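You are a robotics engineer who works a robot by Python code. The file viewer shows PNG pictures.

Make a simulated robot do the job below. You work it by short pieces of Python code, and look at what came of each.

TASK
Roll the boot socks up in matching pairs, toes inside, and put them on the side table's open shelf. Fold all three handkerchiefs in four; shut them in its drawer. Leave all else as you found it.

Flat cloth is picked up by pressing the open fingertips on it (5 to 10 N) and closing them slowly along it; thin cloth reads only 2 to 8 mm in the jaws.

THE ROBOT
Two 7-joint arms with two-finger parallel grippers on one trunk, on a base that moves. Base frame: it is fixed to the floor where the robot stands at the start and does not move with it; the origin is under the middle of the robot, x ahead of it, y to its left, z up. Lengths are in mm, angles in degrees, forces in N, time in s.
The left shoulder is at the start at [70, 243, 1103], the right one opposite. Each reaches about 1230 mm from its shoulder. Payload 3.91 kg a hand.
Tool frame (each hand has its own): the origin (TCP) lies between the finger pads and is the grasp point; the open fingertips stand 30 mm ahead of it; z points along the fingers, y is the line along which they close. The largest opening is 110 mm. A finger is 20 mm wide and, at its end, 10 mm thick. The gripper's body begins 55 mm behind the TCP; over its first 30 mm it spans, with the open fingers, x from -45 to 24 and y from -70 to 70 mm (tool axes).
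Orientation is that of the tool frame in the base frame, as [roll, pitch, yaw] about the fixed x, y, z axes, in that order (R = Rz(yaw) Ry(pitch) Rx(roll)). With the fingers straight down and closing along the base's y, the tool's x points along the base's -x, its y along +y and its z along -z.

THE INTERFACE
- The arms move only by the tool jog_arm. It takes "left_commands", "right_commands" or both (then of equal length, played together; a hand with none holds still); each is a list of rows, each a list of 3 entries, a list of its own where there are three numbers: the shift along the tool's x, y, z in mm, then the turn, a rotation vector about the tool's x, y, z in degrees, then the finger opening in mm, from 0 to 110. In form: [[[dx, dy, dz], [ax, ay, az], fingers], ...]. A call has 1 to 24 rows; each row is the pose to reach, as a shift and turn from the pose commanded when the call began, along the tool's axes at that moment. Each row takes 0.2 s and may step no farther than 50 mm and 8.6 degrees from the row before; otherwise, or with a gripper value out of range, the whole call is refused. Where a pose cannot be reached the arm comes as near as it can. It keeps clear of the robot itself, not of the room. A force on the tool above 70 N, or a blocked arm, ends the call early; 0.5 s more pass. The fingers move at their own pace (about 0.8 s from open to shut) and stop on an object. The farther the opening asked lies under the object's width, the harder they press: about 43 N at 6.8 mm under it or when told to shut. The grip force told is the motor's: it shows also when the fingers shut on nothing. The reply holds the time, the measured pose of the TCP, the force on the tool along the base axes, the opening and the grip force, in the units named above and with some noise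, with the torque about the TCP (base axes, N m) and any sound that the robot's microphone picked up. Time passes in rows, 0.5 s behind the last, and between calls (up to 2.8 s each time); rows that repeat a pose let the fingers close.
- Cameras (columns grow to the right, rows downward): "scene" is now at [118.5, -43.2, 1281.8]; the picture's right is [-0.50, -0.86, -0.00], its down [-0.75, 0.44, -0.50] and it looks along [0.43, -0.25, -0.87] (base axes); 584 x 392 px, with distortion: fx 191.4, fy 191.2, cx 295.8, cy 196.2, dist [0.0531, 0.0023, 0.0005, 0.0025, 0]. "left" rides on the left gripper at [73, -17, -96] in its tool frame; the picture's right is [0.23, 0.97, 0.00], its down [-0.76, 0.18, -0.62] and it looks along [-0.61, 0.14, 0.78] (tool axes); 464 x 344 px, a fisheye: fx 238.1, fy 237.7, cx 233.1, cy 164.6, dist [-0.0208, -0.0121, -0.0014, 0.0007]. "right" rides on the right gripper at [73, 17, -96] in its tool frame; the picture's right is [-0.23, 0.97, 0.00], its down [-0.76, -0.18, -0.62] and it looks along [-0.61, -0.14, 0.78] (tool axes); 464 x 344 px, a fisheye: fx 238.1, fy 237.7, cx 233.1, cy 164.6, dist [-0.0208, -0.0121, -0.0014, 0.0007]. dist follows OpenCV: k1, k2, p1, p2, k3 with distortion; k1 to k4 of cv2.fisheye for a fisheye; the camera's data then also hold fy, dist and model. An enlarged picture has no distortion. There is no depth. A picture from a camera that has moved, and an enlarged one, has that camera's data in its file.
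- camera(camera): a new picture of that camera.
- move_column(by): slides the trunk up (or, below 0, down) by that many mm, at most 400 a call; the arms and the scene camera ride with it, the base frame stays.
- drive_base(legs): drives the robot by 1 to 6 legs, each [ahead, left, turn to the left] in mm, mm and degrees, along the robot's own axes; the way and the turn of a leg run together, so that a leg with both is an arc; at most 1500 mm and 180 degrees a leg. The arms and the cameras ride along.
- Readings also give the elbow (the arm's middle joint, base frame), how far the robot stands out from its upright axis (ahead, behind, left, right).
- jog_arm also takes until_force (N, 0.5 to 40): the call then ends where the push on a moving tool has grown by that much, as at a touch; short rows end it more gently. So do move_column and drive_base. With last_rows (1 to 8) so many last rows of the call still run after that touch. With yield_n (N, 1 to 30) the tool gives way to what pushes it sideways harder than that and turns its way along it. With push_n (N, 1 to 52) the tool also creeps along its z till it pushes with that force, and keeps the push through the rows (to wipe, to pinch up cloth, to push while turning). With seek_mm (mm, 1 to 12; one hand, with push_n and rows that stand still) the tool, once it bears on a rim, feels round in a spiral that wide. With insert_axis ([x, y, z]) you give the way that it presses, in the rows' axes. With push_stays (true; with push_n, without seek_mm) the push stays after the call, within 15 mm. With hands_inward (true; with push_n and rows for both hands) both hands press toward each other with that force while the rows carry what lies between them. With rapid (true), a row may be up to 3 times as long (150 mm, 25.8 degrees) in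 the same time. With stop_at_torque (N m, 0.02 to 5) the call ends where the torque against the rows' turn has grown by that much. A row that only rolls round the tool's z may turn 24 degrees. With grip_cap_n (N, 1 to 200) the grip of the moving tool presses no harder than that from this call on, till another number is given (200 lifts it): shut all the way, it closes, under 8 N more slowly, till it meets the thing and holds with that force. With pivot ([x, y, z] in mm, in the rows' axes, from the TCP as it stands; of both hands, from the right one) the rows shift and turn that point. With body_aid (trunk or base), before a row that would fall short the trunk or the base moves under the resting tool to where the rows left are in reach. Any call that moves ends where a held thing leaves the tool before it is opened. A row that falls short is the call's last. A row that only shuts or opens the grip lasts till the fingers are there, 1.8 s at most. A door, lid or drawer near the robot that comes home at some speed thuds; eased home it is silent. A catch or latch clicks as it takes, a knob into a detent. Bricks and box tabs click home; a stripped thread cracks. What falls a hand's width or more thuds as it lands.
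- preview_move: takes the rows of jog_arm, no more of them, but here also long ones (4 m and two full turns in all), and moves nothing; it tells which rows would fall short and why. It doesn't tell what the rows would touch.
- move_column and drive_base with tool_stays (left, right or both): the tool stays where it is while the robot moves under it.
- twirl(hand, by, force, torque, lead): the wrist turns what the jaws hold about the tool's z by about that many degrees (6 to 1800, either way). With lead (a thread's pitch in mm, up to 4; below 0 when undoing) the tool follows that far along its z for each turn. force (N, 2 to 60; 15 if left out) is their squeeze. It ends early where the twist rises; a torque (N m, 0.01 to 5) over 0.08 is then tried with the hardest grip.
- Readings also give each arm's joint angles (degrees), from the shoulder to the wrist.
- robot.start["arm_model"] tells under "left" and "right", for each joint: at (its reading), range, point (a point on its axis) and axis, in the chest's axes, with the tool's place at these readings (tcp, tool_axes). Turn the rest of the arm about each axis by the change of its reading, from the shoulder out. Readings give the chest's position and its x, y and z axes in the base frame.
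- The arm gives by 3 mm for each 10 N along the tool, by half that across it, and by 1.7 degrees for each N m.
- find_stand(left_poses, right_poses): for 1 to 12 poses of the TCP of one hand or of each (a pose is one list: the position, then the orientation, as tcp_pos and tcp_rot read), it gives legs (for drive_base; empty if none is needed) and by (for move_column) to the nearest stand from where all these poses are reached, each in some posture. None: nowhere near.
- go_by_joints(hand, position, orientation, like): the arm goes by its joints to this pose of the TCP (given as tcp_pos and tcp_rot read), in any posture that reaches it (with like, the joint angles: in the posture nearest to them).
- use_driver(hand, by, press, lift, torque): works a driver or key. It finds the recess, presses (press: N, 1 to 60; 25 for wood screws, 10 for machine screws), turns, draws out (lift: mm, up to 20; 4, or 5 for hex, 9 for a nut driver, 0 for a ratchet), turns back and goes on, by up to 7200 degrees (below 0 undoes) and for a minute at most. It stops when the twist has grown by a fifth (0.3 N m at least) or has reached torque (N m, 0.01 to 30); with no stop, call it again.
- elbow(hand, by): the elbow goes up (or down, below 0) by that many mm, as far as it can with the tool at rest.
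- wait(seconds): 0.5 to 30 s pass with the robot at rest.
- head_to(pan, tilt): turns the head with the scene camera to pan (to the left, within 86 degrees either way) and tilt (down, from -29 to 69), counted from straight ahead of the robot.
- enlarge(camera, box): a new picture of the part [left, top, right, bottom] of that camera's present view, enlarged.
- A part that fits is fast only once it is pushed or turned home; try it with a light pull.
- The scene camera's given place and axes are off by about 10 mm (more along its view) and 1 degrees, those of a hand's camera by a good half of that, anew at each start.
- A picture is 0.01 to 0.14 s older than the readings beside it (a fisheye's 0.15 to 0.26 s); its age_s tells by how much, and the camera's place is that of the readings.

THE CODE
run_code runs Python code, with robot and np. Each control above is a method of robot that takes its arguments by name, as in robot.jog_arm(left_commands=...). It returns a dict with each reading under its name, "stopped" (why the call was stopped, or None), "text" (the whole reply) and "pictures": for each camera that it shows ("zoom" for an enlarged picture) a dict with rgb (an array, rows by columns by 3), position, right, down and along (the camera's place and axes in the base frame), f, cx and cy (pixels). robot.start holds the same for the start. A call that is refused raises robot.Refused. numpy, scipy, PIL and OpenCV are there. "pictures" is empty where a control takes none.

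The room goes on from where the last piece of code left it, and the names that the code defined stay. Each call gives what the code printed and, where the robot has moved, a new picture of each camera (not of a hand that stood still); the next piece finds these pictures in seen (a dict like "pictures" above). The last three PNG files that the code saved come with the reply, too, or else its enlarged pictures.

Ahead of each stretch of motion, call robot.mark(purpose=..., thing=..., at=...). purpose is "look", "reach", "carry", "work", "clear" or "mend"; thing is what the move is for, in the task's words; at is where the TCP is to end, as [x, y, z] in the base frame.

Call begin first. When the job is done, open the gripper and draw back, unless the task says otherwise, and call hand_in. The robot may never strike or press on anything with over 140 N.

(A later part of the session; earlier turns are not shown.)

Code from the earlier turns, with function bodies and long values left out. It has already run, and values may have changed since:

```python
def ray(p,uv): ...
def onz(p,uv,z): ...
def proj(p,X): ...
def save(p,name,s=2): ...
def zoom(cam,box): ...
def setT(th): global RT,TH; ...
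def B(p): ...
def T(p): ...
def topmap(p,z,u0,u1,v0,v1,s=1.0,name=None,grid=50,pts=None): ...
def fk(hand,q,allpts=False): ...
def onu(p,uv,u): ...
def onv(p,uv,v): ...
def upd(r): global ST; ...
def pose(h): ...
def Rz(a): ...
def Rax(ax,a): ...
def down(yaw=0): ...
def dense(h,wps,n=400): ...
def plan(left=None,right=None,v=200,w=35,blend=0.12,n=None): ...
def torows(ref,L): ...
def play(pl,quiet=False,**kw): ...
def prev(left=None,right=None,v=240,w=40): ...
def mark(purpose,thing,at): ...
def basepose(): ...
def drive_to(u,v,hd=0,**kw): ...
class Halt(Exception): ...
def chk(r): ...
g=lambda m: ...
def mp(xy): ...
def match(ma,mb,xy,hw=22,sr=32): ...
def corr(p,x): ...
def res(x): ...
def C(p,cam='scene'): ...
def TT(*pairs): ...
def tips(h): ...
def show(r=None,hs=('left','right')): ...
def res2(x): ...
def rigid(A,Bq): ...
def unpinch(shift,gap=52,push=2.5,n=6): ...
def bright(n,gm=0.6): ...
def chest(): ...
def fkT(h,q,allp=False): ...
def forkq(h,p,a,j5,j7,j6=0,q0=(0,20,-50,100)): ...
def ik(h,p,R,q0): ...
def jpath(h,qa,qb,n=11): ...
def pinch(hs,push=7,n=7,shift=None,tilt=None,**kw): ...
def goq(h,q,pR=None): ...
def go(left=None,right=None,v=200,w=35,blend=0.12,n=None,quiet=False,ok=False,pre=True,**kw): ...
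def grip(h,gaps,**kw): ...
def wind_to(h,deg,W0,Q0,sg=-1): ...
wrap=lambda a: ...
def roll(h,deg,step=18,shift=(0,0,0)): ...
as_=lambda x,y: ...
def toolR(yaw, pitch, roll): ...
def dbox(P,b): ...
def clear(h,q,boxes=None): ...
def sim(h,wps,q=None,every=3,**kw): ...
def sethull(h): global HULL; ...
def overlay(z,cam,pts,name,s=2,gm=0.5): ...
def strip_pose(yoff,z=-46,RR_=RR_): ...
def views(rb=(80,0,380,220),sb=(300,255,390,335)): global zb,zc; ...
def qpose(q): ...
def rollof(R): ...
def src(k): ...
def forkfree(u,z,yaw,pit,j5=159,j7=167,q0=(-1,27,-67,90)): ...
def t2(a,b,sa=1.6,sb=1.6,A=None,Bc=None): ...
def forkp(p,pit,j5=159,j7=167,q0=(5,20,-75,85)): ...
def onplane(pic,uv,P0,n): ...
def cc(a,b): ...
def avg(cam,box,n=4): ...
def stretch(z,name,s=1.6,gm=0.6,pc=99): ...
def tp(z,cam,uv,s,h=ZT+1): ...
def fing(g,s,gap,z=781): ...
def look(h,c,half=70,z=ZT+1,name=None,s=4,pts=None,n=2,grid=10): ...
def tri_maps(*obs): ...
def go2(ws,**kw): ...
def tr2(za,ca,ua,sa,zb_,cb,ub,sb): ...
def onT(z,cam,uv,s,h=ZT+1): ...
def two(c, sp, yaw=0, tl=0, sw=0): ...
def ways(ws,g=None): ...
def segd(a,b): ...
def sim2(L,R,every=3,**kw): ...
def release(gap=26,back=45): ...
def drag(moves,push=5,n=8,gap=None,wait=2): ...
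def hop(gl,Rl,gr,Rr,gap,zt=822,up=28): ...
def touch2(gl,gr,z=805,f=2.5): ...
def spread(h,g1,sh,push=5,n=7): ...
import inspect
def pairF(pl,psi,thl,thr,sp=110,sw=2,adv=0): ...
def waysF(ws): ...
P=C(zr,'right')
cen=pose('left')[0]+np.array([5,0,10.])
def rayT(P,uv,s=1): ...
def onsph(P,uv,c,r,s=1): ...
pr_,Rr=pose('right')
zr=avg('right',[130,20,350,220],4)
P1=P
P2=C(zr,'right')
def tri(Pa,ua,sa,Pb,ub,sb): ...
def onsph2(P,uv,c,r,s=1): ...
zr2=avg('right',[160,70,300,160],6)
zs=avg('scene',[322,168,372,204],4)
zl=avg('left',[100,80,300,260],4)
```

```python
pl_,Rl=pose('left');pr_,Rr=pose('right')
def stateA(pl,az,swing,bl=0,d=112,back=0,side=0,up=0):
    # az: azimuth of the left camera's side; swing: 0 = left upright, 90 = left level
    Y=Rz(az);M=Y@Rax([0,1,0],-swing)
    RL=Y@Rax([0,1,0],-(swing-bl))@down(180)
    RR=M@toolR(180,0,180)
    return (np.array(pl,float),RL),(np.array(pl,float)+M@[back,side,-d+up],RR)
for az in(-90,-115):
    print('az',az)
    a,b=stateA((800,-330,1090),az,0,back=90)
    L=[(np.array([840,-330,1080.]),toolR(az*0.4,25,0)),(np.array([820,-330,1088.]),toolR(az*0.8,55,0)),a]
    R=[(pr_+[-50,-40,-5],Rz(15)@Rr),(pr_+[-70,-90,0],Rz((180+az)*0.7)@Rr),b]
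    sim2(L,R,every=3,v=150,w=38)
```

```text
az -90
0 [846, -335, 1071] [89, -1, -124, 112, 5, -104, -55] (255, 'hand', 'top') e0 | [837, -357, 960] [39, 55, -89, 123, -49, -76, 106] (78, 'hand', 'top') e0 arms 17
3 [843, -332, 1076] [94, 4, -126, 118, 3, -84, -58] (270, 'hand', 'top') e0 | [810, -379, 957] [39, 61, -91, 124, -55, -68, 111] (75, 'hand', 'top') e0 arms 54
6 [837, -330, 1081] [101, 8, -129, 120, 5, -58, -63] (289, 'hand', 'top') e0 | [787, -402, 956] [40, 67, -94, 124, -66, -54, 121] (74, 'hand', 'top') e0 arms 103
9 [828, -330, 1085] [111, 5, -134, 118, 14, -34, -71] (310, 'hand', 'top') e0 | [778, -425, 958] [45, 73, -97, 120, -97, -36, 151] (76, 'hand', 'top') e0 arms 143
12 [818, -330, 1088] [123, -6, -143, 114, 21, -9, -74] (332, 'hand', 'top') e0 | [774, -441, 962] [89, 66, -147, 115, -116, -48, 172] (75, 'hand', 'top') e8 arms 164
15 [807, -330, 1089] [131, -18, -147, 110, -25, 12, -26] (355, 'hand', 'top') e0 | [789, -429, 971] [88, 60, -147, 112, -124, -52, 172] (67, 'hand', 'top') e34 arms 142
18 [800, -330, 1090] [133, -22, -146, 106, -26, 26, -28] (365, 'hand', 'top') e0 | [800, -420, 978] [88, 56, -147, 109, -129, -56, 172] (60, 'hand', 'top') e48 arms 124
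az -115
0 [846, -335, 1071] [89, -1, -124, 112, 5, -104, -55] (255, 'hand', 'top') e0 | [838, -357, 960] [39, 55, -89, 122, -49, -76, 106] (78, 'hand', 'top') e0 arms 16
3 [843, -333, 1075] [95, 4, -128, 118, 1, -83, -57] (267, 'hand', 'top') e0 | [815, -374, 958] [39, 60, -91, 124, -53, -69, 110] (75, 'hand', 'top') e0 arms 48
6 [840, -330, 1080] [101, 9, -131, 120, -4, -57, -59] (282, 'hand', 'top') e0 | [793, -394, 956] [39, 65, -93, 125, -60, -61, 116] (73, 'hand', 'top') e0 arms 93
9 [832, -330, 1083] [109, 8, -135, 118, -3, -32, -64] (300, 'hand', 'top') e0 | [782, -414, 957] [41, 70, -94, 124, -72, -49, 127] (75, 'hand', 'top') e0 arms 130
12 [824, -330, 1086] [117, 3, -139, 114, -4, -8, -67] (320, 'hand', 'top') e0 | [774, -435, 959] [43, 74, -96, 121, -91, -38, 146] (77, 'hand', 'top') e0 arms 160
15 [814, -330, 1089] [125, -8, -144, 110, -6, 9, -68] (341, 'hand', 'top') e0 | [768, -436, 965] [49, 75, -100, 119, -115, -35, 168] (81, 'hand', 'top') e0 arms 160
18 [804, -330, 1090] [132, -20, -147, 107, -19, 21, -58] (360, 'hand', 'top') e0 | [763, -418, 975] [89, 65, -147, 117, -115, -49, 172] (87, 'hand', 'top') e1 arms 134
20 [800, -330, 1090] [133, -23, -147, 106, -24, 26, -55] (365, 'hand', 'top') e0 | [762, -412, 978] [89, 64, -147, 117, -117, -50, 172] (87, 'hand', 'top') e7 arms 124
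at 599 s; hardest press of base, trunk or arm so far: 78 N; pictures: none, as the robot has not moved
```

```python
def RRs(az,pitch): return toolR(az+180,pitch,180)
for az in(-60,-80):
    print('az',az)
    e=Rz(az)@[1,0,0]
    pL=np.array([790,-320,1025.]);pR=pL+e*150+[0,0,-65]
    L=[(np.array([835,-325,1065.]),toolR(az*0.15,12,0)),(np.array([815,-320,1050.]),toolR(az*0.5,28,0)),(pL,toolR(az,47,0))]
    R=[(pr_+[-55,-25,0],Rz(5)@Rr),(np.array([770,-460,955.]),toolR(40,35,180)),(pR,RRs(az,48))]
    # clamp, swing, lay down
    pc=pL+e*70+[0,0,-118]
    L+=[(pL,toolR(az,47,0)),(pL+[0,0,-40],toolR(az,40,0))];R+=[(pc,RRs(az,45)),(pL+e*135+[0,0,-50],RRs(az,90))]
    for (u,z,tl) in[(800,945,-3),(760,912,-12),(690,860,-23),(625,820,-27)]:
        Tl=Rax([0,1,0],tl);L.append((np.array([u,-340,z]),Tl@toolR(-90,45,0)));R.append((np.array([u,-475,z]),Tl@down(90)))
    sim2(L,R,every=3,v=150,w=38)
```

```text
az -60
0 [845, -334, 1070] [88, -1, -124, 112, 5, -105, -54] (254, 'hand', 'top') e0 | [833, -358, 960] [39, 55, -89, 123, -49, -77, 106] (78, 'hand', 'top') e0 arms 16
3 [832, -324, 1063] [90, 2, -126, 116, 4, -96, -55] (252, 'hand', 'top') e0 | [784, -392, 960] [39, 64, -92, 128, -51, -65, 108] (85, 'hand', 'top') e0 arms 45
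6 [823, -322, 1056] [93, 5, -127, 119, 5, -84, -58] (254, 'hand', 'top') e0 | [776, -429, 957] [46, 74, -95, 129, -39, -38, 102] (115, 'hand', 'top') e0 arms 81
9 [814, -320, 1049] [96, 7, -128, 121, 6, -71, -61] (256, 'hand', 'top') e0 | [776, -457, 955] [67, 78, -111, 126, -11, -13, 75] (145, 'hand', 'top') e0 arms 115
12 [807, -320, 1042] [98, 7, -130, 121, 8, -61, -64] (256, 'hand', 'top') e0 | [800, -457, 957] [101, 69, -145, 119, -7, 6, 68] (156, 'hand', 'top') e0 arms 121
15 [800, -320, 1035] [101, 7, -132, 121, 10, -50, -68] (256, 'hand', 'top') e0 | [827, -454, 958] [104, 61, -147, 111, -20, 25, 72] (167, 'hand', 'top') e0 arms 127
18 [793, -320, 1028] [104, 6, -134, 120, 12, -39, -72] (256, 'hand', 'top') e0 | [853, -451, 959] [104, 53, -147, 102, -25, 42, 65] (179, 'hand', 'top') e0 arms 133
21 [790, -320, 1025] [106, 5, -135, 119, 13, -34, -73] (256, 'hand', 'top') e0 | [845, -415, 933] [100, 47, -145, 100, -27, 46, 61] (153, 'hand', 'top') e0 arms 109
24 [790, -320, 1016] [104, 6, -135, 119, 11, -35, -73] (245, 'hand', 'top') e0 | [832, -394, 923] [102, 45, -147, 105, -38, 37, 73] (165, 'hand', 'top') e0 arms 79
27 [790, -320, 996] [99, 8, -134, 118, 4, -38, -73] (220, 'hand', 'top') e0 | [849, -422, 957] [108, 45, -147, 112, -78, 39, 110] (225, 'hand', 'top') e0 arms 72
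30 [793, -327, 971] [97, 8, -135, 114, -3, -29, -76] (195, 'hand', 'top') e0 | [838, -450, 965] [110, 48, -147, 117, -99, 46, 137] (239, 'hand', 'top') e0 arms 72
33 [788, -339, 937] [97, 5, -138, 109, -10, -16, -83] (163, 'hand', 'top') e0 | [791, -473, 937] [106, 54, -147, 122, -115, 47, 163] (205, 'hand', 'top') e0 arms 74
36 [723, -340, 885] [92, 1, -142, 113, -14, -34, -89] (103, 'hand', 'top') e0 | [723, -475, 885] [75, 69, -120, 129, -146, 57, 172] (136, 'hand', 'top') e0 arms 74
39 [650, -340, 835] [85, -4, -145, 114, -16, -50, -94] (44, 'hand', 'top') e0 | [650, -475, 835] [-22, 51, -19, 131, -164, 68, 137] (75, 'hand', 'top') e0 arms 74
41 [625, -340, 820] [82, -5, -146, 115, -17, -54, -95] (26, 'hand', 'top') e0 | [625, -475, 820] [-32, 30, -2, 131, -164, 69, 112] (60, 'hand', 'top') e4 arms 74
az -80
0 [845, -334, 1070] [89, -1, -124, 112, 5, -105, -54] (254, 'hand', 'top') e0 | [833, -358, 960] [39, 55, -89, 123, -49, -77, 106] (78, 'hand', 'top') e0 arms 16
3 [832, -324, 1063] [92, 2, -127, 117, 2, -93, -55] (252, 'hand', 'top') e0 | [784, -391, 960] [39, 64, -92, 128, -51, -66, 108] (85, 'hand', 'top') e0 arms 48
6 [823, -322, 1056] [95, 5, -130, 120, 0, -77, -57] (254, 'hand', 'top') e0 | [776, -428, 957] [46, 74, -95, 129, -39, -39, 102] (115, 'hand', 'top') e0 arms 86
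9 [814, -320, 1049] [99, 8, -132, 121, 0, -60, -60] (256, 'hand', 'top') e0 | [774, -458, 955] [67, 79, -111, 126, -10, -14, 75] (145, 'hand', 'top') e0 arms 123
12 [805, -320, 1040] [103, 7, -135, 120, -2, -43, -64] (256, 'hand', 'top') e0 | [789, -463, 957] [102, 70, -147, 120, -20, 5, 81] (160, 'hand', 'top') e0 arms 134
15 [795, -320, 1030] [107, 6, -138, 118, -4, -26, -67] (256, 'hand', 'top') e0 | [806, -466, 959] [105, 64, -147, 113, -31, 25, 82] (175, 'hand', 'top') e0 arms 137
18 [790, -320, 1025] [109, 4, -139, 116, -5, -16, -69] (256, 'hand', 'top') e0 | [811, -439, 941] [101, 58, -144, 109, -32, 32, 77] (161, 'hand', 'top') e0 arms 115
21 [790, -320, 1019] [107, 5, -139, 115, -6, -16, -70] (248, 'hand', 'top') e0 | [804, -400, 919] [101, 52, -147, 111, -39, 25, 87] (153, 'hand', 'top') e0 arms 82
24 [790, -320, 999] [102, 8, -137, 114, -10, -18, -71] (224, 'hand', 'top') e0 | [810, -431, 951] [108, 52, -147, 117, -85, 35, 132] (218, 'hand', 'top') e0 arms 71
27 [793, -331, 962] [98, 7, -137, 110, -15, -15, -74] (186, 'hand', 'top') e0 | [804, -464, 956] [109, 52, -147, 121, -106, 47, 155] (229, 'hand', 'top') e0 arms 75
30 [746, -340, 902] [96, 0, -143, 111, -17, -28, -80] (125, 'hand', 'top') e0 | [746, -475, 902] [90, 64, -133, 127, -137, 54, 172] (159, 'hand', 'top') e0 arms 74
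33 [674, -340, 851] [90, -6, -147, 114, -17, -47, -87] (61, 'hand', 'top') e0 | [674, -475, 851] [43, 72, -94, 131, -162, 60, 172] (93, 'hand', 'top') e0 arms 74
36 [625, -340, 820] [83, -6, -147, 115, -17, -54, -94] (26, 'hand', 'top') e0 | [625, -475, 820] [-32, 30, -2, 131, -164, 69, 112] (60, 'hand', 'top') e4 arms 74
at 599 s; hardest press of base, trunk or arm so far: 78 N; pictures: none, as the robot has not moved
```

```python
az=-75;e=Rz(az)@[1,0,0]
pL=np.array([790,-320,1020.]);pR=pL+e*185+[0,0,-60]
L=[(np.array([842,-328,1068.]),toolR(az*0.08,11,0)),(np.array([828,-320,1058.]),toolR(az*0.3,20,0)),(np.array([810,-320,1040.]),toolR(az*0.65,33,0)),(pL,toolR(az,48,0))]
R=[(pr_+[-50,-30,0],toolR(2,8,180)),(np.array([775,-460,950.]),toolR(25,45,180)),(np.array([800,-500,950.]),toolR(70,72,180)),(pR,RRs(az,58))]
sim2(L,R,every=2,v=150,w=38)
pc=pL+e*70+[0,0,-118]
L2=L+[(pL,toolR(az,48,0)),(pL+[0,0,-40],toolR(az,40,0))];R2=R+[(pc,RRs(az,48)),(pL+e*135+[0,0,-50],RRs(az,90))]
for (u,z,tl) in[(800,945,-3),(760,912,-12),(690,860,-23),(625,820,-27)]:
    Tl=Rax([0,1,0],tl);L2.append((np.array([u,-340,z]),Tl@toolR(-90,45,0)));R2.append((np.array([u,-475,z]),Tl@down(90)))
print();sim2(L2,R2,every=3,v=150,w=38)
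```

```text
0 [846, -334, 1070] [88, -1, -124, 112, 5, -106, -54] (254, 'hand', 'top') e0 | [834, -359, 960] [39, 55, -89, 123, -48, -76, 106] (79, 'hand', 'top') e0 arms 15
2 [842, -329, 1068] [89, 0, -125, 114, 5, -102, -54] (254, 'hand', 'top') e0 | [798, -384, 960] [39, 61, -90, 128, -46, -71, 106] (89, 'hand', 'top') e0 arms 30
4 [837, -325, 1065] [91, 2, -126, 116, 4, -96, -55] (254, 'hand', 'top') e0 | [785, -410, 957] [42, 68, -92, 131, -34, -59, 101] (110, 'hand', 'top') e0 arms 51
6 [832, -323, 1061] [92, 4, -127, 118, 3, -90, -56] (254, 'hand', 'top') e0 | [780, -436, 953] [49, 73, -95, 131, -16, -46, 89] (138, 'hand', 'top') e0 arms 74
8 [828, -320, 1057] [93, 5, -128, 119, 2, -83, -57] (254, 'hand', 'top') e0 | [777, -459, 951] [58, 76, -100, 130, 9, -36, 67] (165, 'hand', 'top') e0 arms 98
10 [823, -320, 1053] [95, 6, -129, 120, 1, -74, -58] (254, 'hand', 'top') e0 | [783, -472, 950] [69, 77, -107, 127, 35, -32, 38] (185, 'hand', 'top') e0 arms 113
12 [817, -320, 1047] [97, 7, -131, 121, 1, -65, -60] (253, 'hand', 'top') e0 | [790, -484, 950] [76, 75, -112, 124, 58, -35, 8] (203, 'hand', 'top') e0 arms 125
14 [812, -320, 1042] [99, 8, -132, 121, 0, -55, -62] (253, 'hand', 'top') e0 | [797, -495, 950] [80, 73, -113, 121, 74, -43, -14] (211, 'hand', 'top') e0 arms 136
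16 [806, -320, 1036] [102, 8, -134, 120, 0, -44, -64] (253, 'hand', 'top') e0 | [808, -500, 952] [81, 72, -113, 117, 86, -46, -36] (214, 'hand', 'top') e0 arms 146
18 [798, -320, 1028] [106, 6, -137, 118, 1, -32, -67] (252, 'hand', 'top') e0 | [823, -499, 956] [80, 71, -110, 112, 101, -48, -60] (213, 'hand', 'top') e0 arms 153
20 [791, -320, 1021] [109, 4, -139, 117, 1, -21, -69] (252, 'hand', 'top') e0 | [836, -499, 960] [78, 69, -107, 108, 111, -53, -79] (214, 'hand', 'top') e0 arms 158
21 [790, -320, 1020] [109, 3, -140, 116, 1, -20, -70] (252, 'hand', 'top') e0 | [838, -499, 960] [78, 69, -107, 107, 112, -54, -81] (214, 'hand', 'top') e0 arms 158

0 [846, -334, 1070] [88, -1, -124, 112, 5, -106, -54] (254, 'hand', 'top') e0 | [833, -359, 960] [39, 55, -89, 123, -48, -76, 106] (79, 'hand', 'top') e0 arms 15
3 [840, -327, 1066] [90, 1, -125, 115, 4, -99, -55] (254, 'hand', 'top') e0 | [788, -398, 958] [40, 65, -91, 130, -41, -65, 104] (99, 'hand', 'top') e0 arms 41
6 [832, -322, 1061] [92, 4, -127, 118, 3, -89, -56] (254, 'hand', 'top') e0 | [779, -437, 953] [49, 73, -95, 131, -15, -45, 88] (139, 'hand', 'top') e0 arms 75
9 [825, -320, 1055] [95, 6, -129, 120, 2, -78, -58] (254, 'hand', 'top') e0 | [780, -467, 950] [65, 77, -104, 129, 24, -33, 51] (177, 'hand', 'top') e0 arms 107
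12 [817, -320, 1047] [98, 8, -131, 121, 1, -64, -60] (253, 'hand', 'top') e0 | [790, -485, 950] [77, 75, -112, 124, 60, -36, 6] (204, 'hand', 'top') e0 arms 126
15 [808, -320, 1038] [101, 8, -133, 120, 0, -49, -63] (253, 'hand', 'top') e0 | [803, -499, 951] [81, 72, -113, 118, 81, -45, -27] (214, 'hand', 'top') e0 arms 142
18 [797, -320, 1027] [106, 6, -137, 118, 1, -30, -68] (252, 'hand', 'top') e0 | [825, -499, 957] [80, 70, -110, 111, 102, -49, -63] (213, 'hand', 'top') e0 arms 154
21 [790, -320, 1020] [109, 3, -140, 116, 1, -20, -70] (252, 'hand', 'top') e0 | [829, -465, 942] [76, 67, -107, 107, 114, -51, -81] (184, 'hand', 'top') e0 arms 132
24 [790, -320, 1018] [108, 4, -139, 116, 0, -20, -70] (249, 'hand', 'top') e0 | [812, -401, 911] [72, 62, -107, 108, 114, -45, -79] (143, 'hand', 'top') e0 arms 88
27 [790, -320, 999] [103, 7, -138, 115, -5, -22, -71] (226, 'hand', 'top') e0 | [817, -421, 938] [81, 62, -113, 114, 90, -52, -57] (202, 'hand', 'top') e0 arms 70
30 [793, -325, 972] [98, 8, -136, 113, -11, -20, -73] (196, 'hand', 'top') e0 | [818, -455, 961] [86, 62, -116, 119, 73, -64, -39] (235, 'hand', 'top') e0 arms 75
33 [771, -340, 921] [97, 3, -140, 110, -16, -20, -79] (146, 'hand', 'top') e0 | [771, -475, 921] [80, 66, -117, 125, 54, -60, -20] (184, 'hand', 'top') e0 arms 74
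36 [700, -340, 868] [92, -3, -145, 113, -17, -41, -86] (82, 'hand', 'top') e0 | [700, -475, 868] [69, 69, -119, 130, 25, -57, -4] (114, 'hand', 'top') e0 arms 74
39 [631, -340, 824] [84, -6, -147, 115, -17, -54, -93] (31, 'hand', 'top') e0 | [631, -475, 824] [60, 70, -121, 132, 4, -58, 8] (62, 'hand', 'top') e0 arms 74
40 [625, -340, 820] [83, -6, -147, 115, -17, -54, -94] (26, 'hand', 'top') e0 | [625, -475, 820] [59, 70, -121, 132, 3, -59, 9] (59, 'hand', 'top') e0 arms 74
at 599 s; hardest press of base, trunk or arm so far: 78 N; pictures: none, as the robot has not moved
```

```python
R[0]=(pr_+[-52,-12,0],toolR(0,6,180))
mark('mend','purple handkerchief',pR)
r=go(L,R,v=150,w=38)
zs=avg('scene',[315,185,395,265],3);stretch(zs,'c.png',1.7,0.6)
zr=avg('right',[130,40,350,240],3);stretch(zr,'b.png',2,0.55)
zl=avg('left',[130,60,350,260],3);stretch(zl,'a.png',1.6,0.55)
```

```text
left t 603.4 p [ 790.  -319.9 1019.6] z [0.17, -0.65, -0.74] y [-0.97, -0.26, 0.0] F [-0.1  0.2 -0.9] gap 3.1 gf 13.3 q [108, 5, -138, 117, 4, -20, -75] elb [ 798.  133. 1544.]
right t 603.4 p [ 837.6 -498.3  959.7] z [-0.14, 0.52, -0.85] y [-0.97, -0.26, -0.0] F [ 0.1 -0.9  0.6] gap 69.9 gf 0.1 q [82, 68, -111, 108, 113, -52, -81] elb [ 505. -870. 1358.]
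at 604 s; hardest press of base, trunk or arm so far: 78 N; pictures: scene, right, left, c.png, b.png, a.png
```

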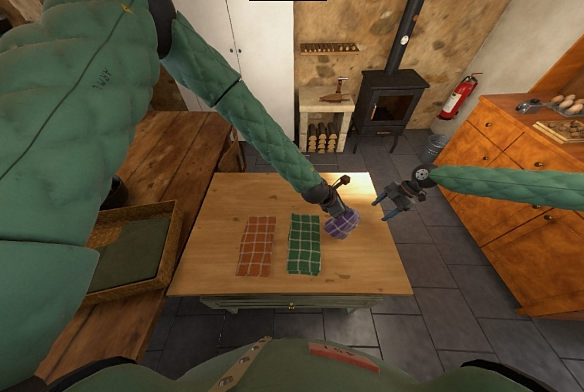

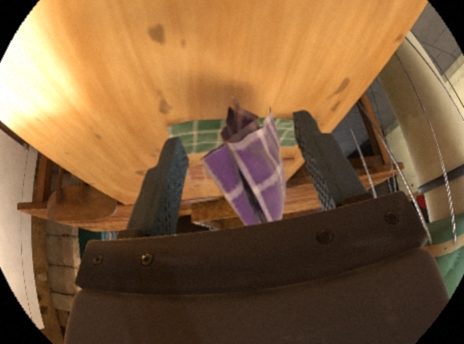

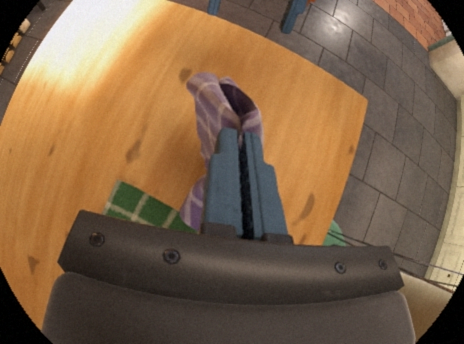

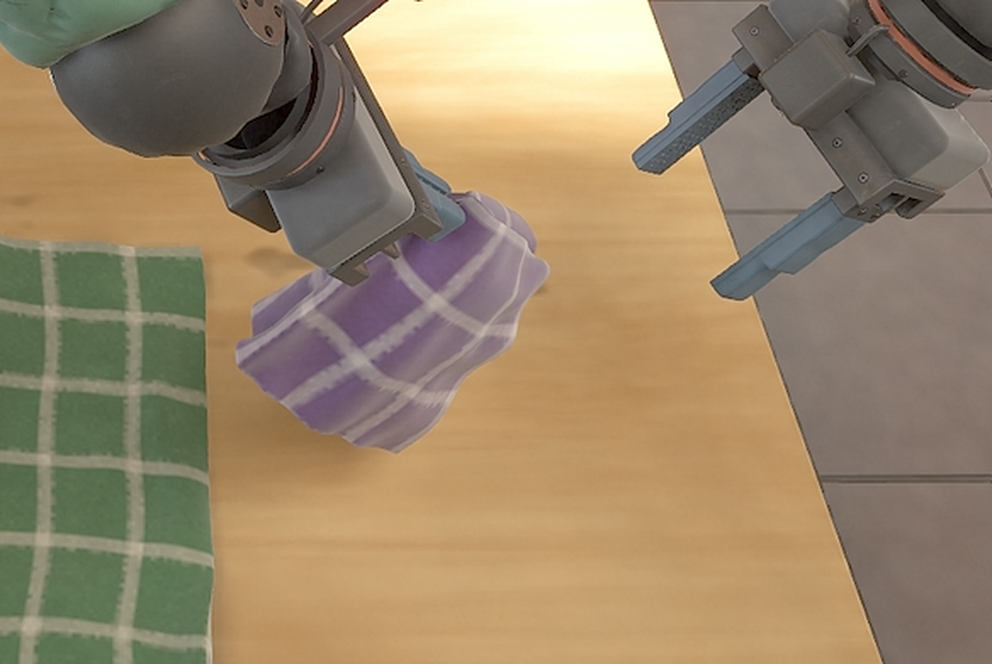

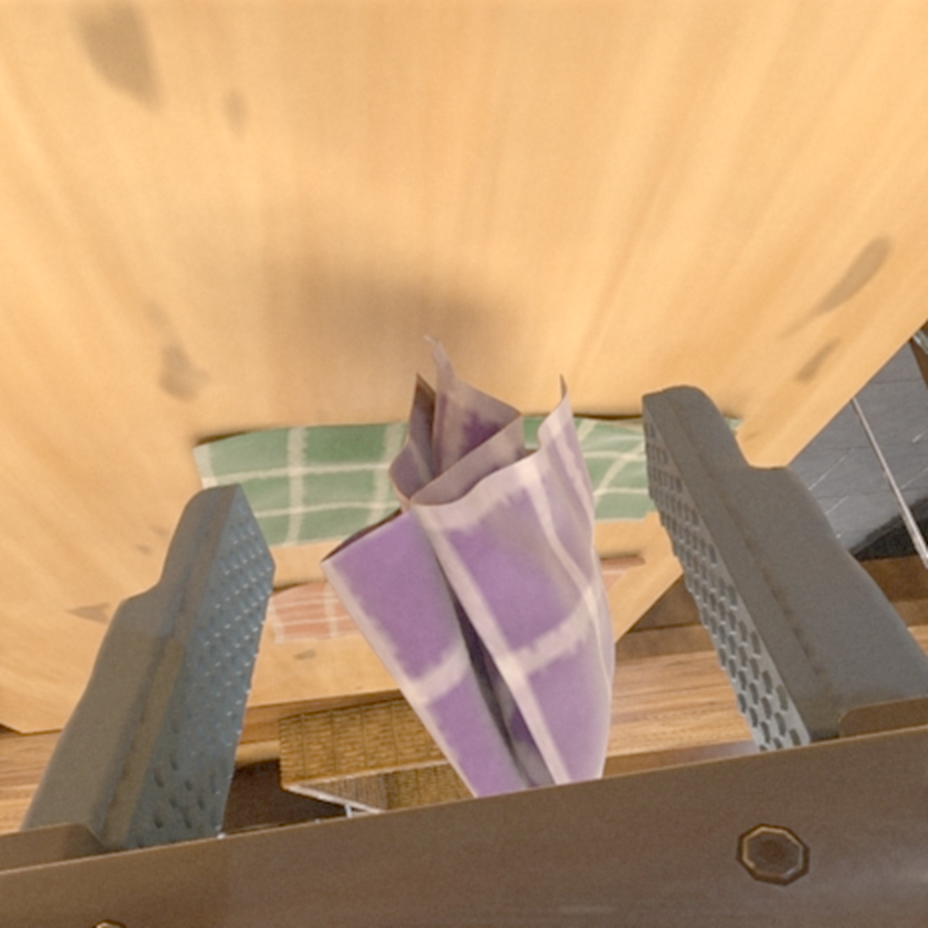

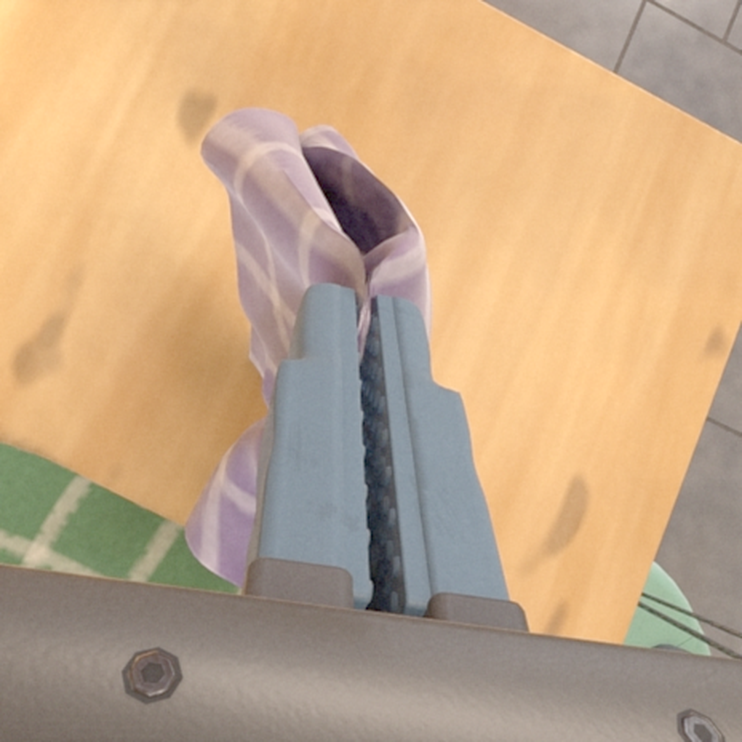

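```python
zr=avg('right',[190,95,295,215],4);stretch(zr,'b.png',2,0.55)
zl=avg('left',[175,60,275,160],4);stretch(zl,'a.png',2,0.6)
zs=avg('scene',[320,200,365,245],4);stretch(zs,'c.png',1.8,0.6)
```

```text
at 604 s; hardest press of base, trunk or arm so far: 78 N; pictures: b.png, a.png, c.png
```

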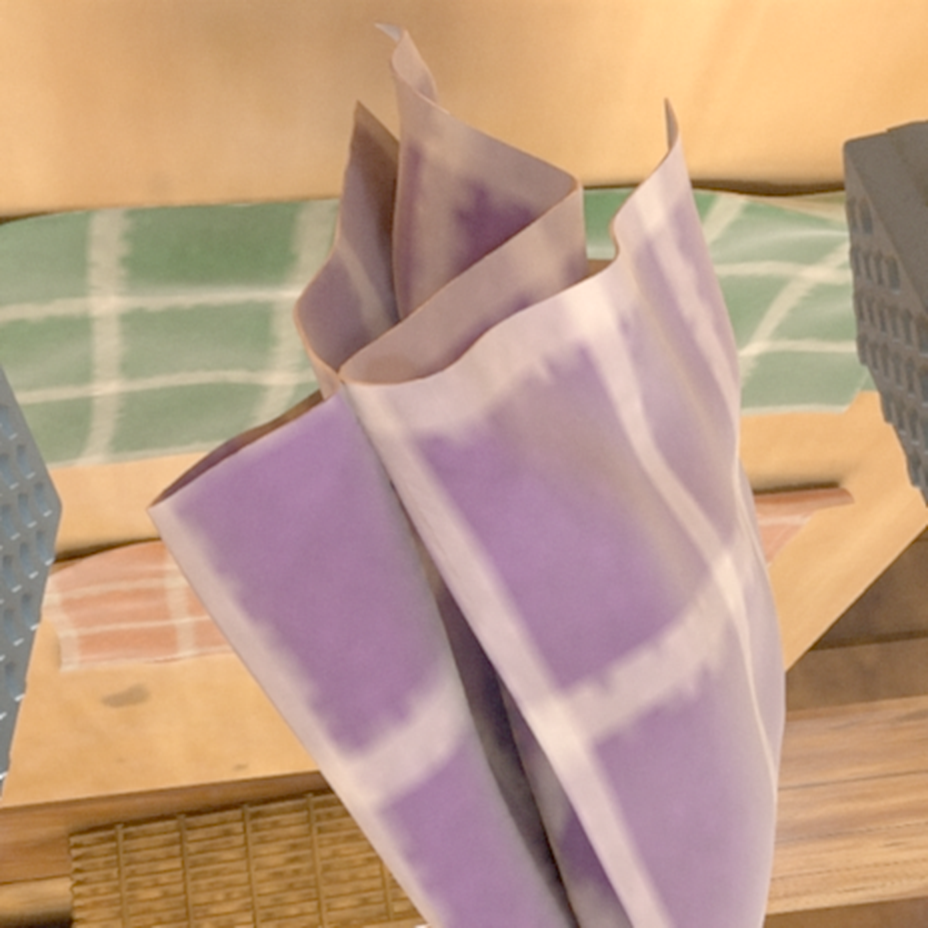

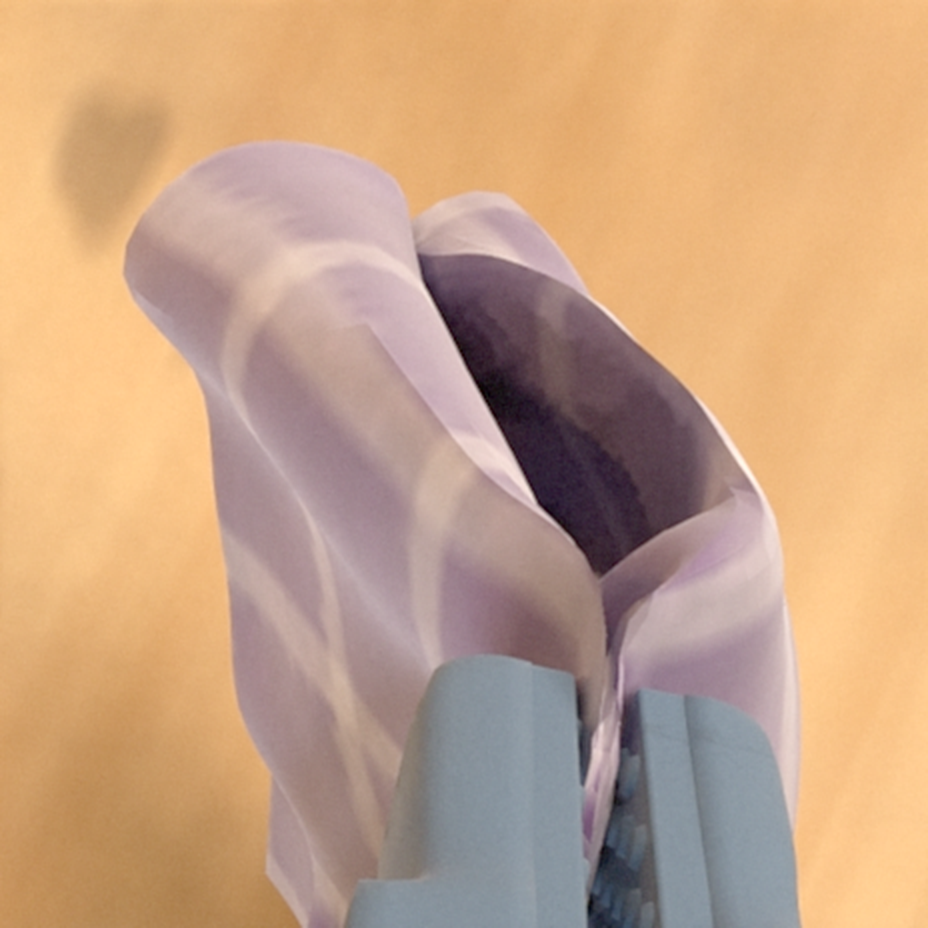

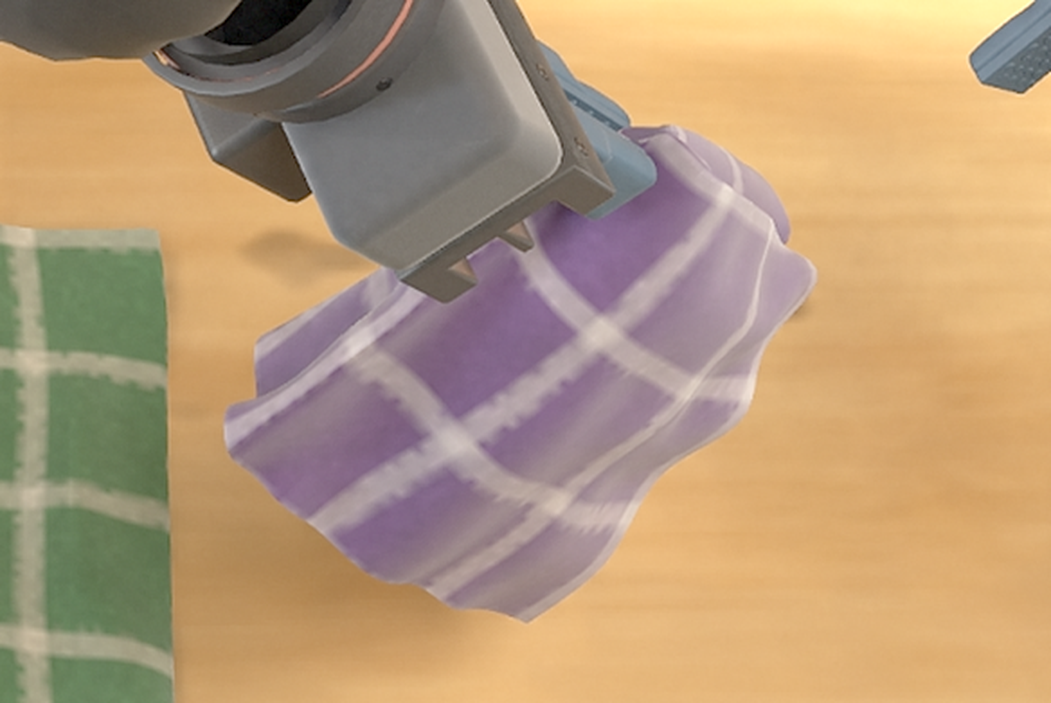

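```python
Pr=C(zr,'right');Pl=C(zl,'left');Ps=C(zs,'scene');cen=pose('left')[0]
print('far x98',tri(Pr,(358,790),2,Pl,(255,315),2))
print('far end',tri(Pr,(152,510),2,Pl,(160,205),2))
print('far end right bulge',tri(Pr,(335,397),2,Pl,(405,200),2))
print('near end L',tri(Pr,(350,385),2,Pl,(445,205),2))
print('near end S',tri(Pr,(350,385),2,Ps,(812,270),1.8))
print('near x98 S',tri(Pr,(570,725),2,Ps,(772,232),1.8))
print('near y49 end S',tri(Pr,(600,290),2,Ps,(748,395),1.8))
print('near corner S',tri(Pr,(667,100),2,Ps,(528,620),1.8))
print('near y98 end',tri(Pr,(640,200),2,Ps,(625,520),1.8))
```

```text
far x98 (array([ 833., -374.,  951.]), np.float64(2.0), 97)
far end (array([ 855., -394.,  915.]), np.float64(5.7), 144)
far end right bulge (array([ 831., -410.,  908.]), np.float64(4.4), 149)
near end L (array([ 828., -412.,  908.]), np.float64(6.8), 150)
near end S (array([ 828., -419.,  909.]), np.float64(9.0), 154)
near x98 S (array([ 807., -395.,  951.]), np.float64(0.4), 104)
near y49 end S (array([ 794., -401.,  891.]), np.float64(1.0), 151)
near corner S (array([ 760., -347.,  826.]), np.float64(3.0), 198)
near y98 end (array([ 775., -370.,  859.]), np.float64(4.4), 169)
at 604 s; hardest press of base, trunk or arm so far: 78 N; pictures: none, as the robot has not moved
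```

```python
Rg=toolR(131,43,180);pg=np.array([838,-401,929.])
mark('mend','purple handkerchief',pg)
sim('right',[(pg-Rg[:,2]*80+[-5,-10,-5],toolR(120,49,180),76),(pg-Rg[:,2]*38,Rg,80)],every=2)
r=go(right=[(pg-Rg[:,2]*80+[-5,-10,-5],toolR(120,49,180),76),(pg-Rg[:,2]*38,Rg,80)],v=110,w=38)
zr=avg('right',[140,50,340,235],3);stretch(zr,'b.png',2,0.55)
zl=avg('left',[150,10,310,160],3);stretch(zl,'a.png',1.8,0.6)
zs=avg('scene',[325,195,385,240],3);stretch(zs,'c.png',1.6,0.6)
```

```text
0 [ 840. -495.  961.] [81, 68, -111, 106, 115, -53, -84] elb [ 520. -867. 1353.] [(211, 'hand', 'top'), (244, 'hand', 'sideR')] err 0.0
2 [ 859. -469.  971.] [80, 63, -108, 102, 122, -60, -94] elb [ 555. -848. 1344.] [(205, 'hand', 'top'), (237, 'hand', 'sideR')] err 0.0
4 [ 863. -437.  966.] [78, 59, -107, 98, 128, -67, -104] elb [ 591. -822. 1326.] [(183, 'hand', 'top'), (213, 'hand', 'sideR')] err 0.0
6 [ 856. -422.  955.] [76, 56, -106, 96, 129, -70, -108] elb [ 605. -810. 1315.] [(165, 'hand', 'top'), (195, 'hand', 'sideR')] err 0.0
right t 606.3 p [ 856.8 -422.3  955. ] z [-0.48, 0.55, -0.68] y [-0.75, -0.66, -0.0] F [ 0.  -0.9  0.9] gap 77.8 gf 0.1 q [77, 57, -106, 97, 128, -70, -107] elb [ 595. -811. 1319.]
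at 606 s; hardest press of base, trunk or arm so far: 78 N; pictures: scene, right, b.png, a.png, c.png
```

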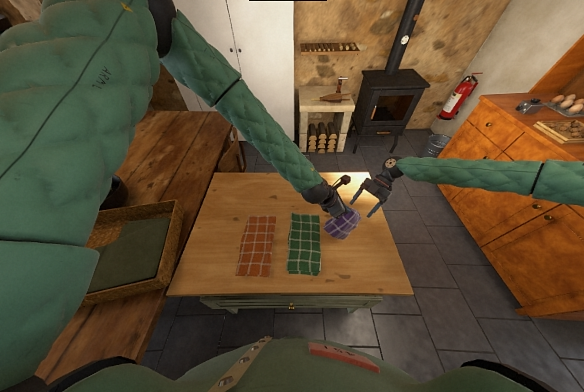

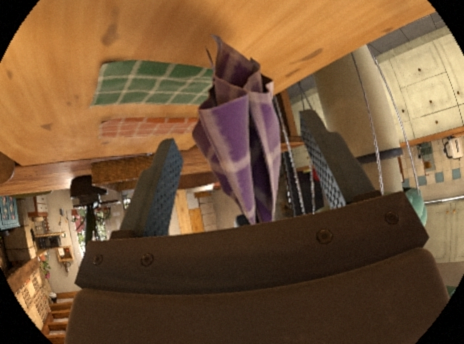

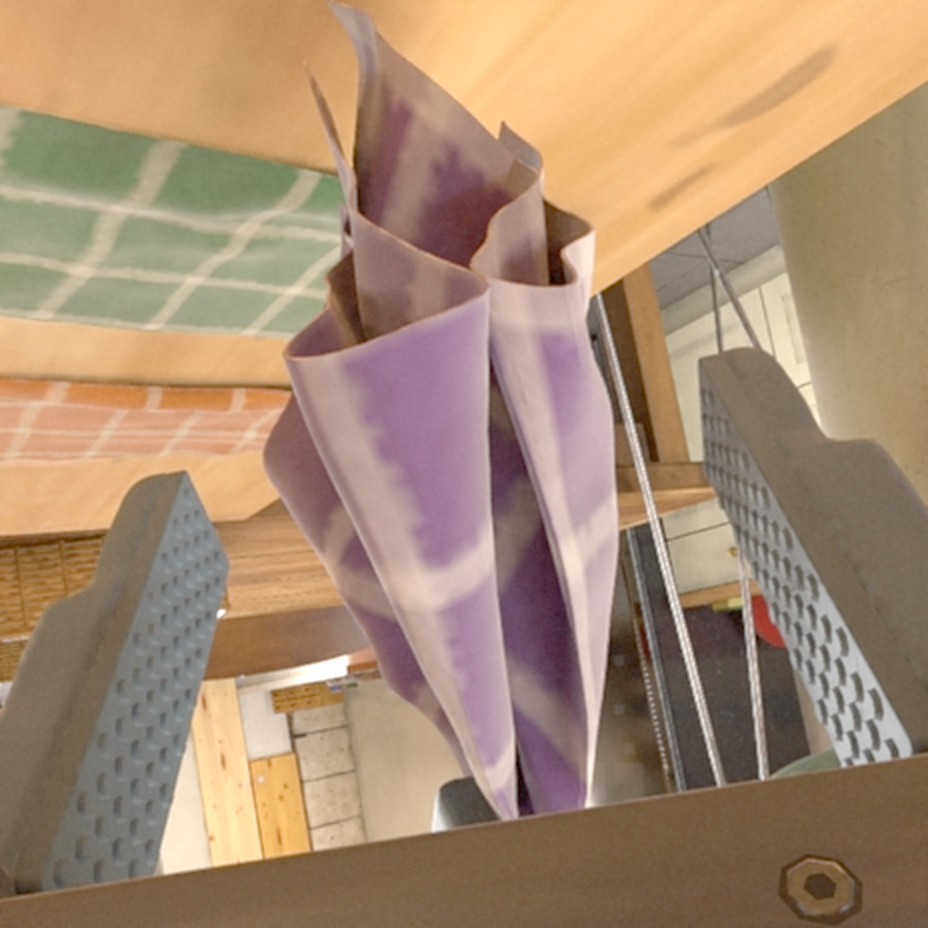

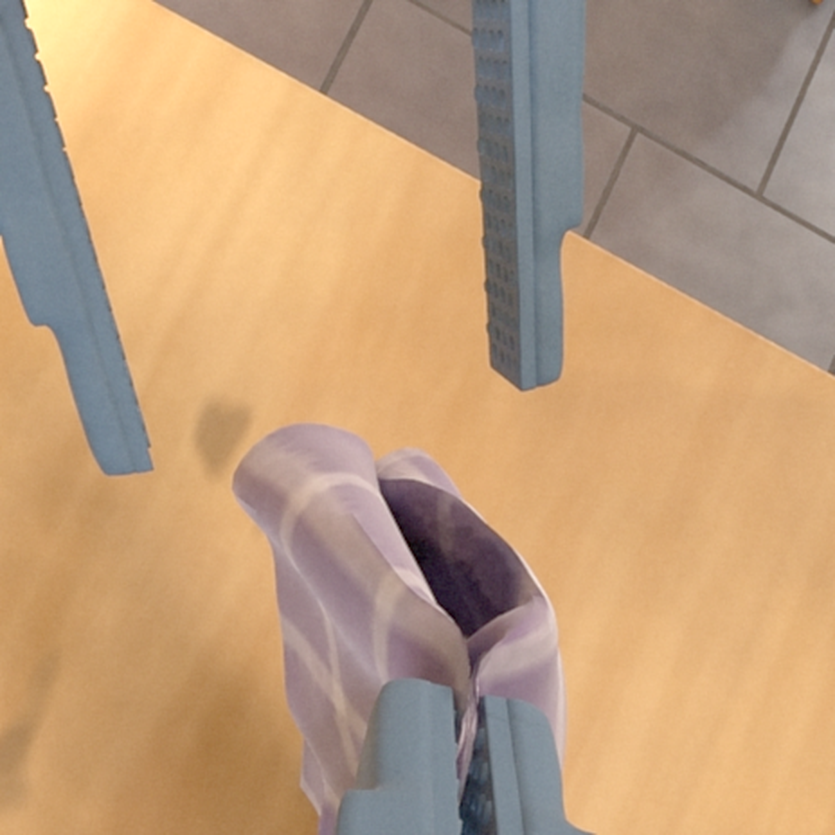

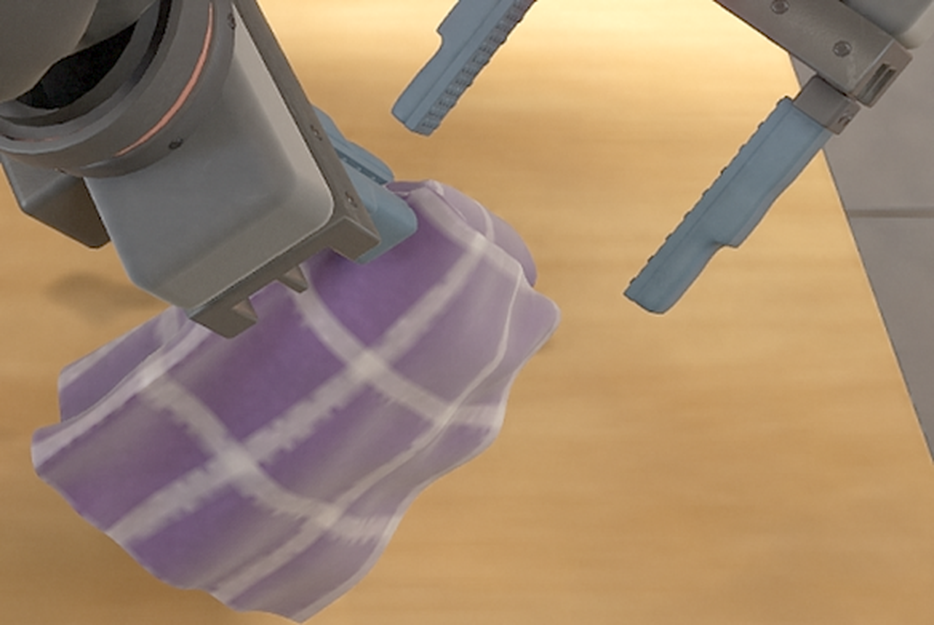

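```python
Pr2=C(zr,'right')
A=tri(Pr,(152,510),2,Pr2,(290,357),2);print('far apex',A)
print('far bend2',tri(Pr,(335,397),2,Pr2,(487,290),2))
Bn=tri(Pr,(345,380),2,Pr2,(473,270),2);print('near apex',Bn)
print('far x98',tri(Pr,(358,790),2,Pr2,(425,600),2),'near x98',tri(Pr,(570,725),2,Pr2,(575,555),2))
Rg=toolR(144,43,180)
for q in(A[0],Bn[0]): print(((q-pg)@Rg).round(1))
```

```text
far apex (array([ 858., -395.,  915.]), np.float64(0.2), 145)
far bend2 (array([ 834., -416.,  912.]), np.float64(0.9), 151)
near apex (array([ 832., -411.,  907.]), np.float64(0.2), 151)
far x98 (array([ 835., -386.,  955.]), np.float64(1.8), 103) near x98 (array([ 808., -395.,  951.]), np.float64(1.1), 103)
[ 18.9 -16.6   0.3]
[16.8 11.6 14.3]
at 606 s; hardest press of base, trunk or arm so far: 78 N; pictures: none, as the robot has not moved
```

```python
pg2=pg+Rg@[3,-2,5];Rg=toolR(141,43,180)
r=go(right=[(pg2-Rg[:,2]*25,Rg,76),(pg2,Rg,72)],v=60,w=30,quiet=True)
r=grip('right',[60,48,36,24,12,0,0,0])
zr=avg('right',[140,30,340,215],3);stretch(zr,'b.png',2,0.55)
zl=avg('left',[150,10,310,160],3);stretch(zl,'a.png',1.8,0.6)
zs=avg('scene',[320,195,380,245],3);stretch(zs,'c.png',1.6,0.6)
```

```text
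left t 612.1 p [ 790.  -320.3 1019.5] z [0.17, -0.65, -0.74] y [-0.97, -0.26, -0.0] F [ 0.  -0.3 -1. ] gap 3.1 gf 12.8 q [108, 5, -138, 117, 4, -21, -75] elb [ 797.  131. 1545.]
right t 612.1 p [ 837.2 -398.5  924.1] z [-0.57, 0.46, -0.68] y [-0.63, -0.78, 0.0] F [-0.3 -0.6  0.9] gap 3.4 gf 43.3 q [75, 53, -108, 96, 126, -73, -112] elb [ 620. -788. 1303.]
at 612 s; hardest press of base, trunk or arm so far: 78 N; pictures: scene, right, b.png, a.png, c.png
```

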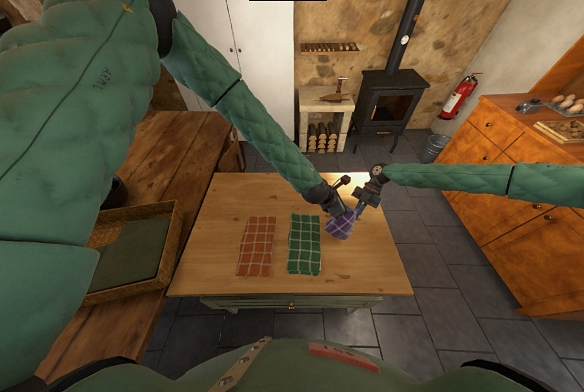

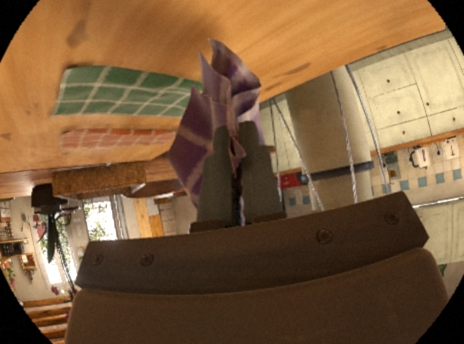

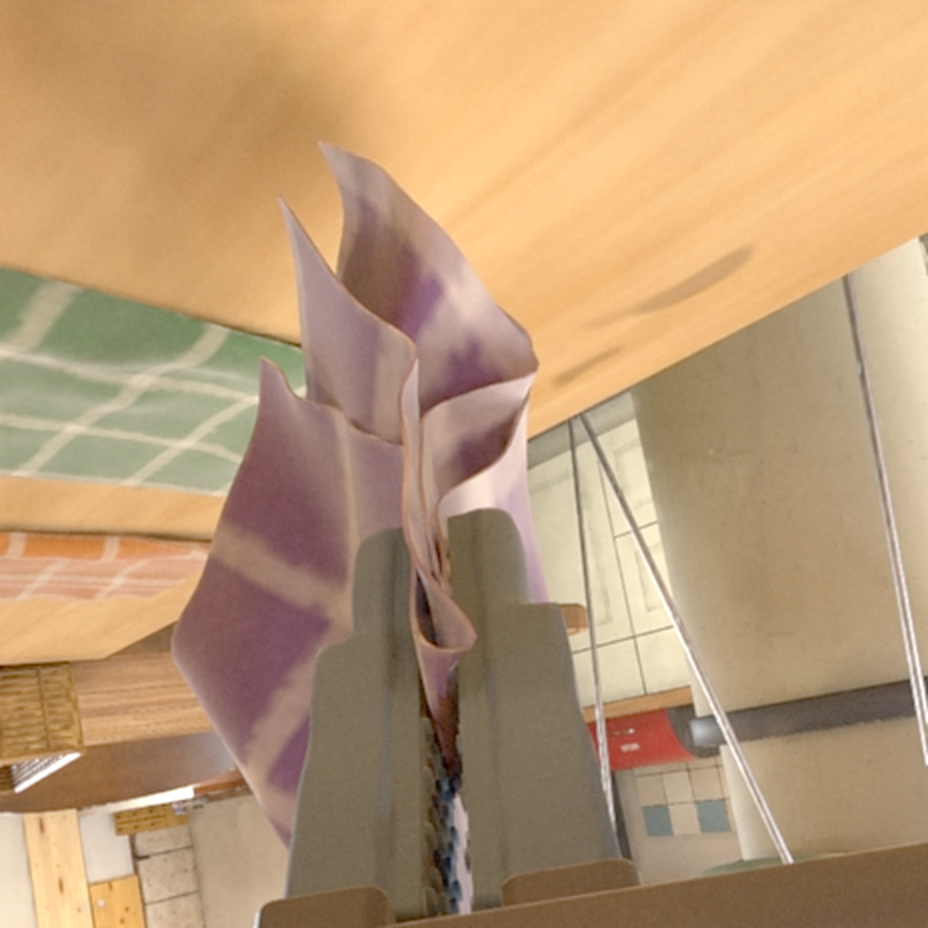

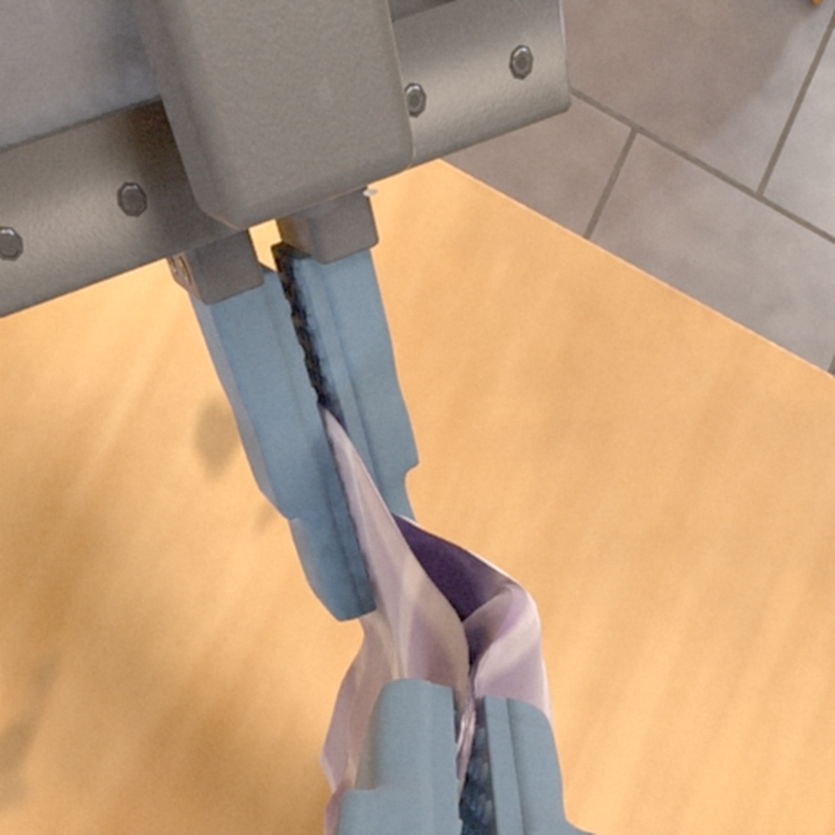

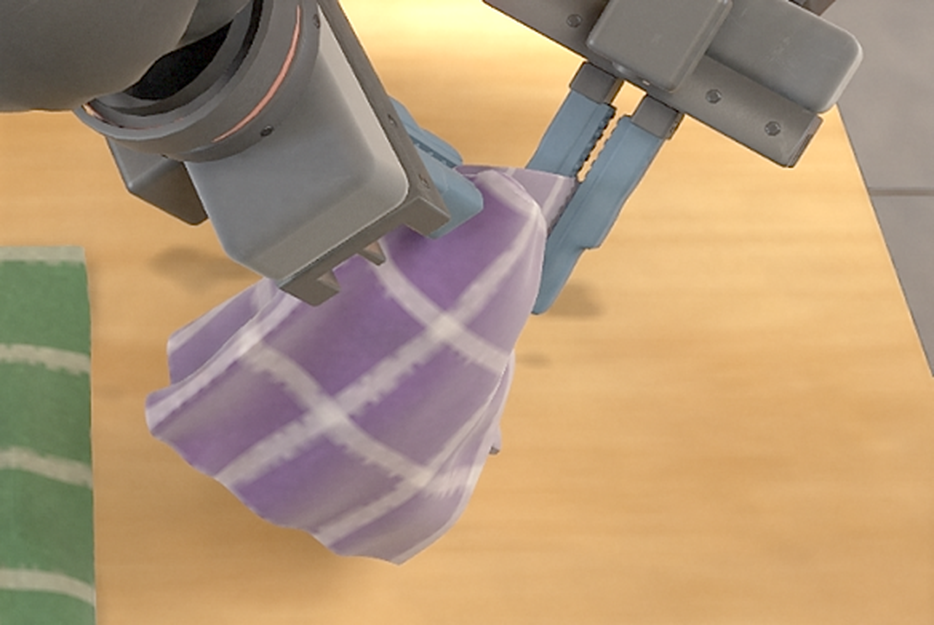

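```python
R1=toolR(100,42,180);p1=np.array([806,-409,925.])
r=go(right=[(np.array([823,-406,924.5]),toolR(120,42,180)),(p1,R1)],v=80,w=38,quiet=True)
r=grip('right',[12,24,30,30])
zr=avg('right',[140,30,340,215],3);stretch(zr,'b.png',2,0.55)
zl=avg('left',[170,10,330,160],3);stretch(zl,'a.png',1.8,0.6)
zs=avg('scene',[320,195,380,245],3);stretch(zs,'c.png',1.6,0.6)
```

```text
left t 615.9 p [ 790.1 -320.1 1019.6] z [0.17, -0.65, -0.74] y [-0.97, -0.26, -0.0] F [-0.1  0.1 -0.9] gap 3.1 gf 12.9 q [108, 5, -138, 117, 4, -20, -75] elb [ 797.  132. 1544.]
right t 615.9 p [ 806.4 -409.1  925.2] z [-0.13, 0.73, -0.67] y [-0.98, -0.17, 0.0] F [ 0.  -0.6  0.6] gap 30.0 gf 0.1 q [72, 65, -108, 109, 127, -41, -88] elb [ 523. -854. 1314.]
at 616 s; hardest press of base, trunk or arm so far: 78 N; pictures: scene, right, b.png, a.png, c.png
```

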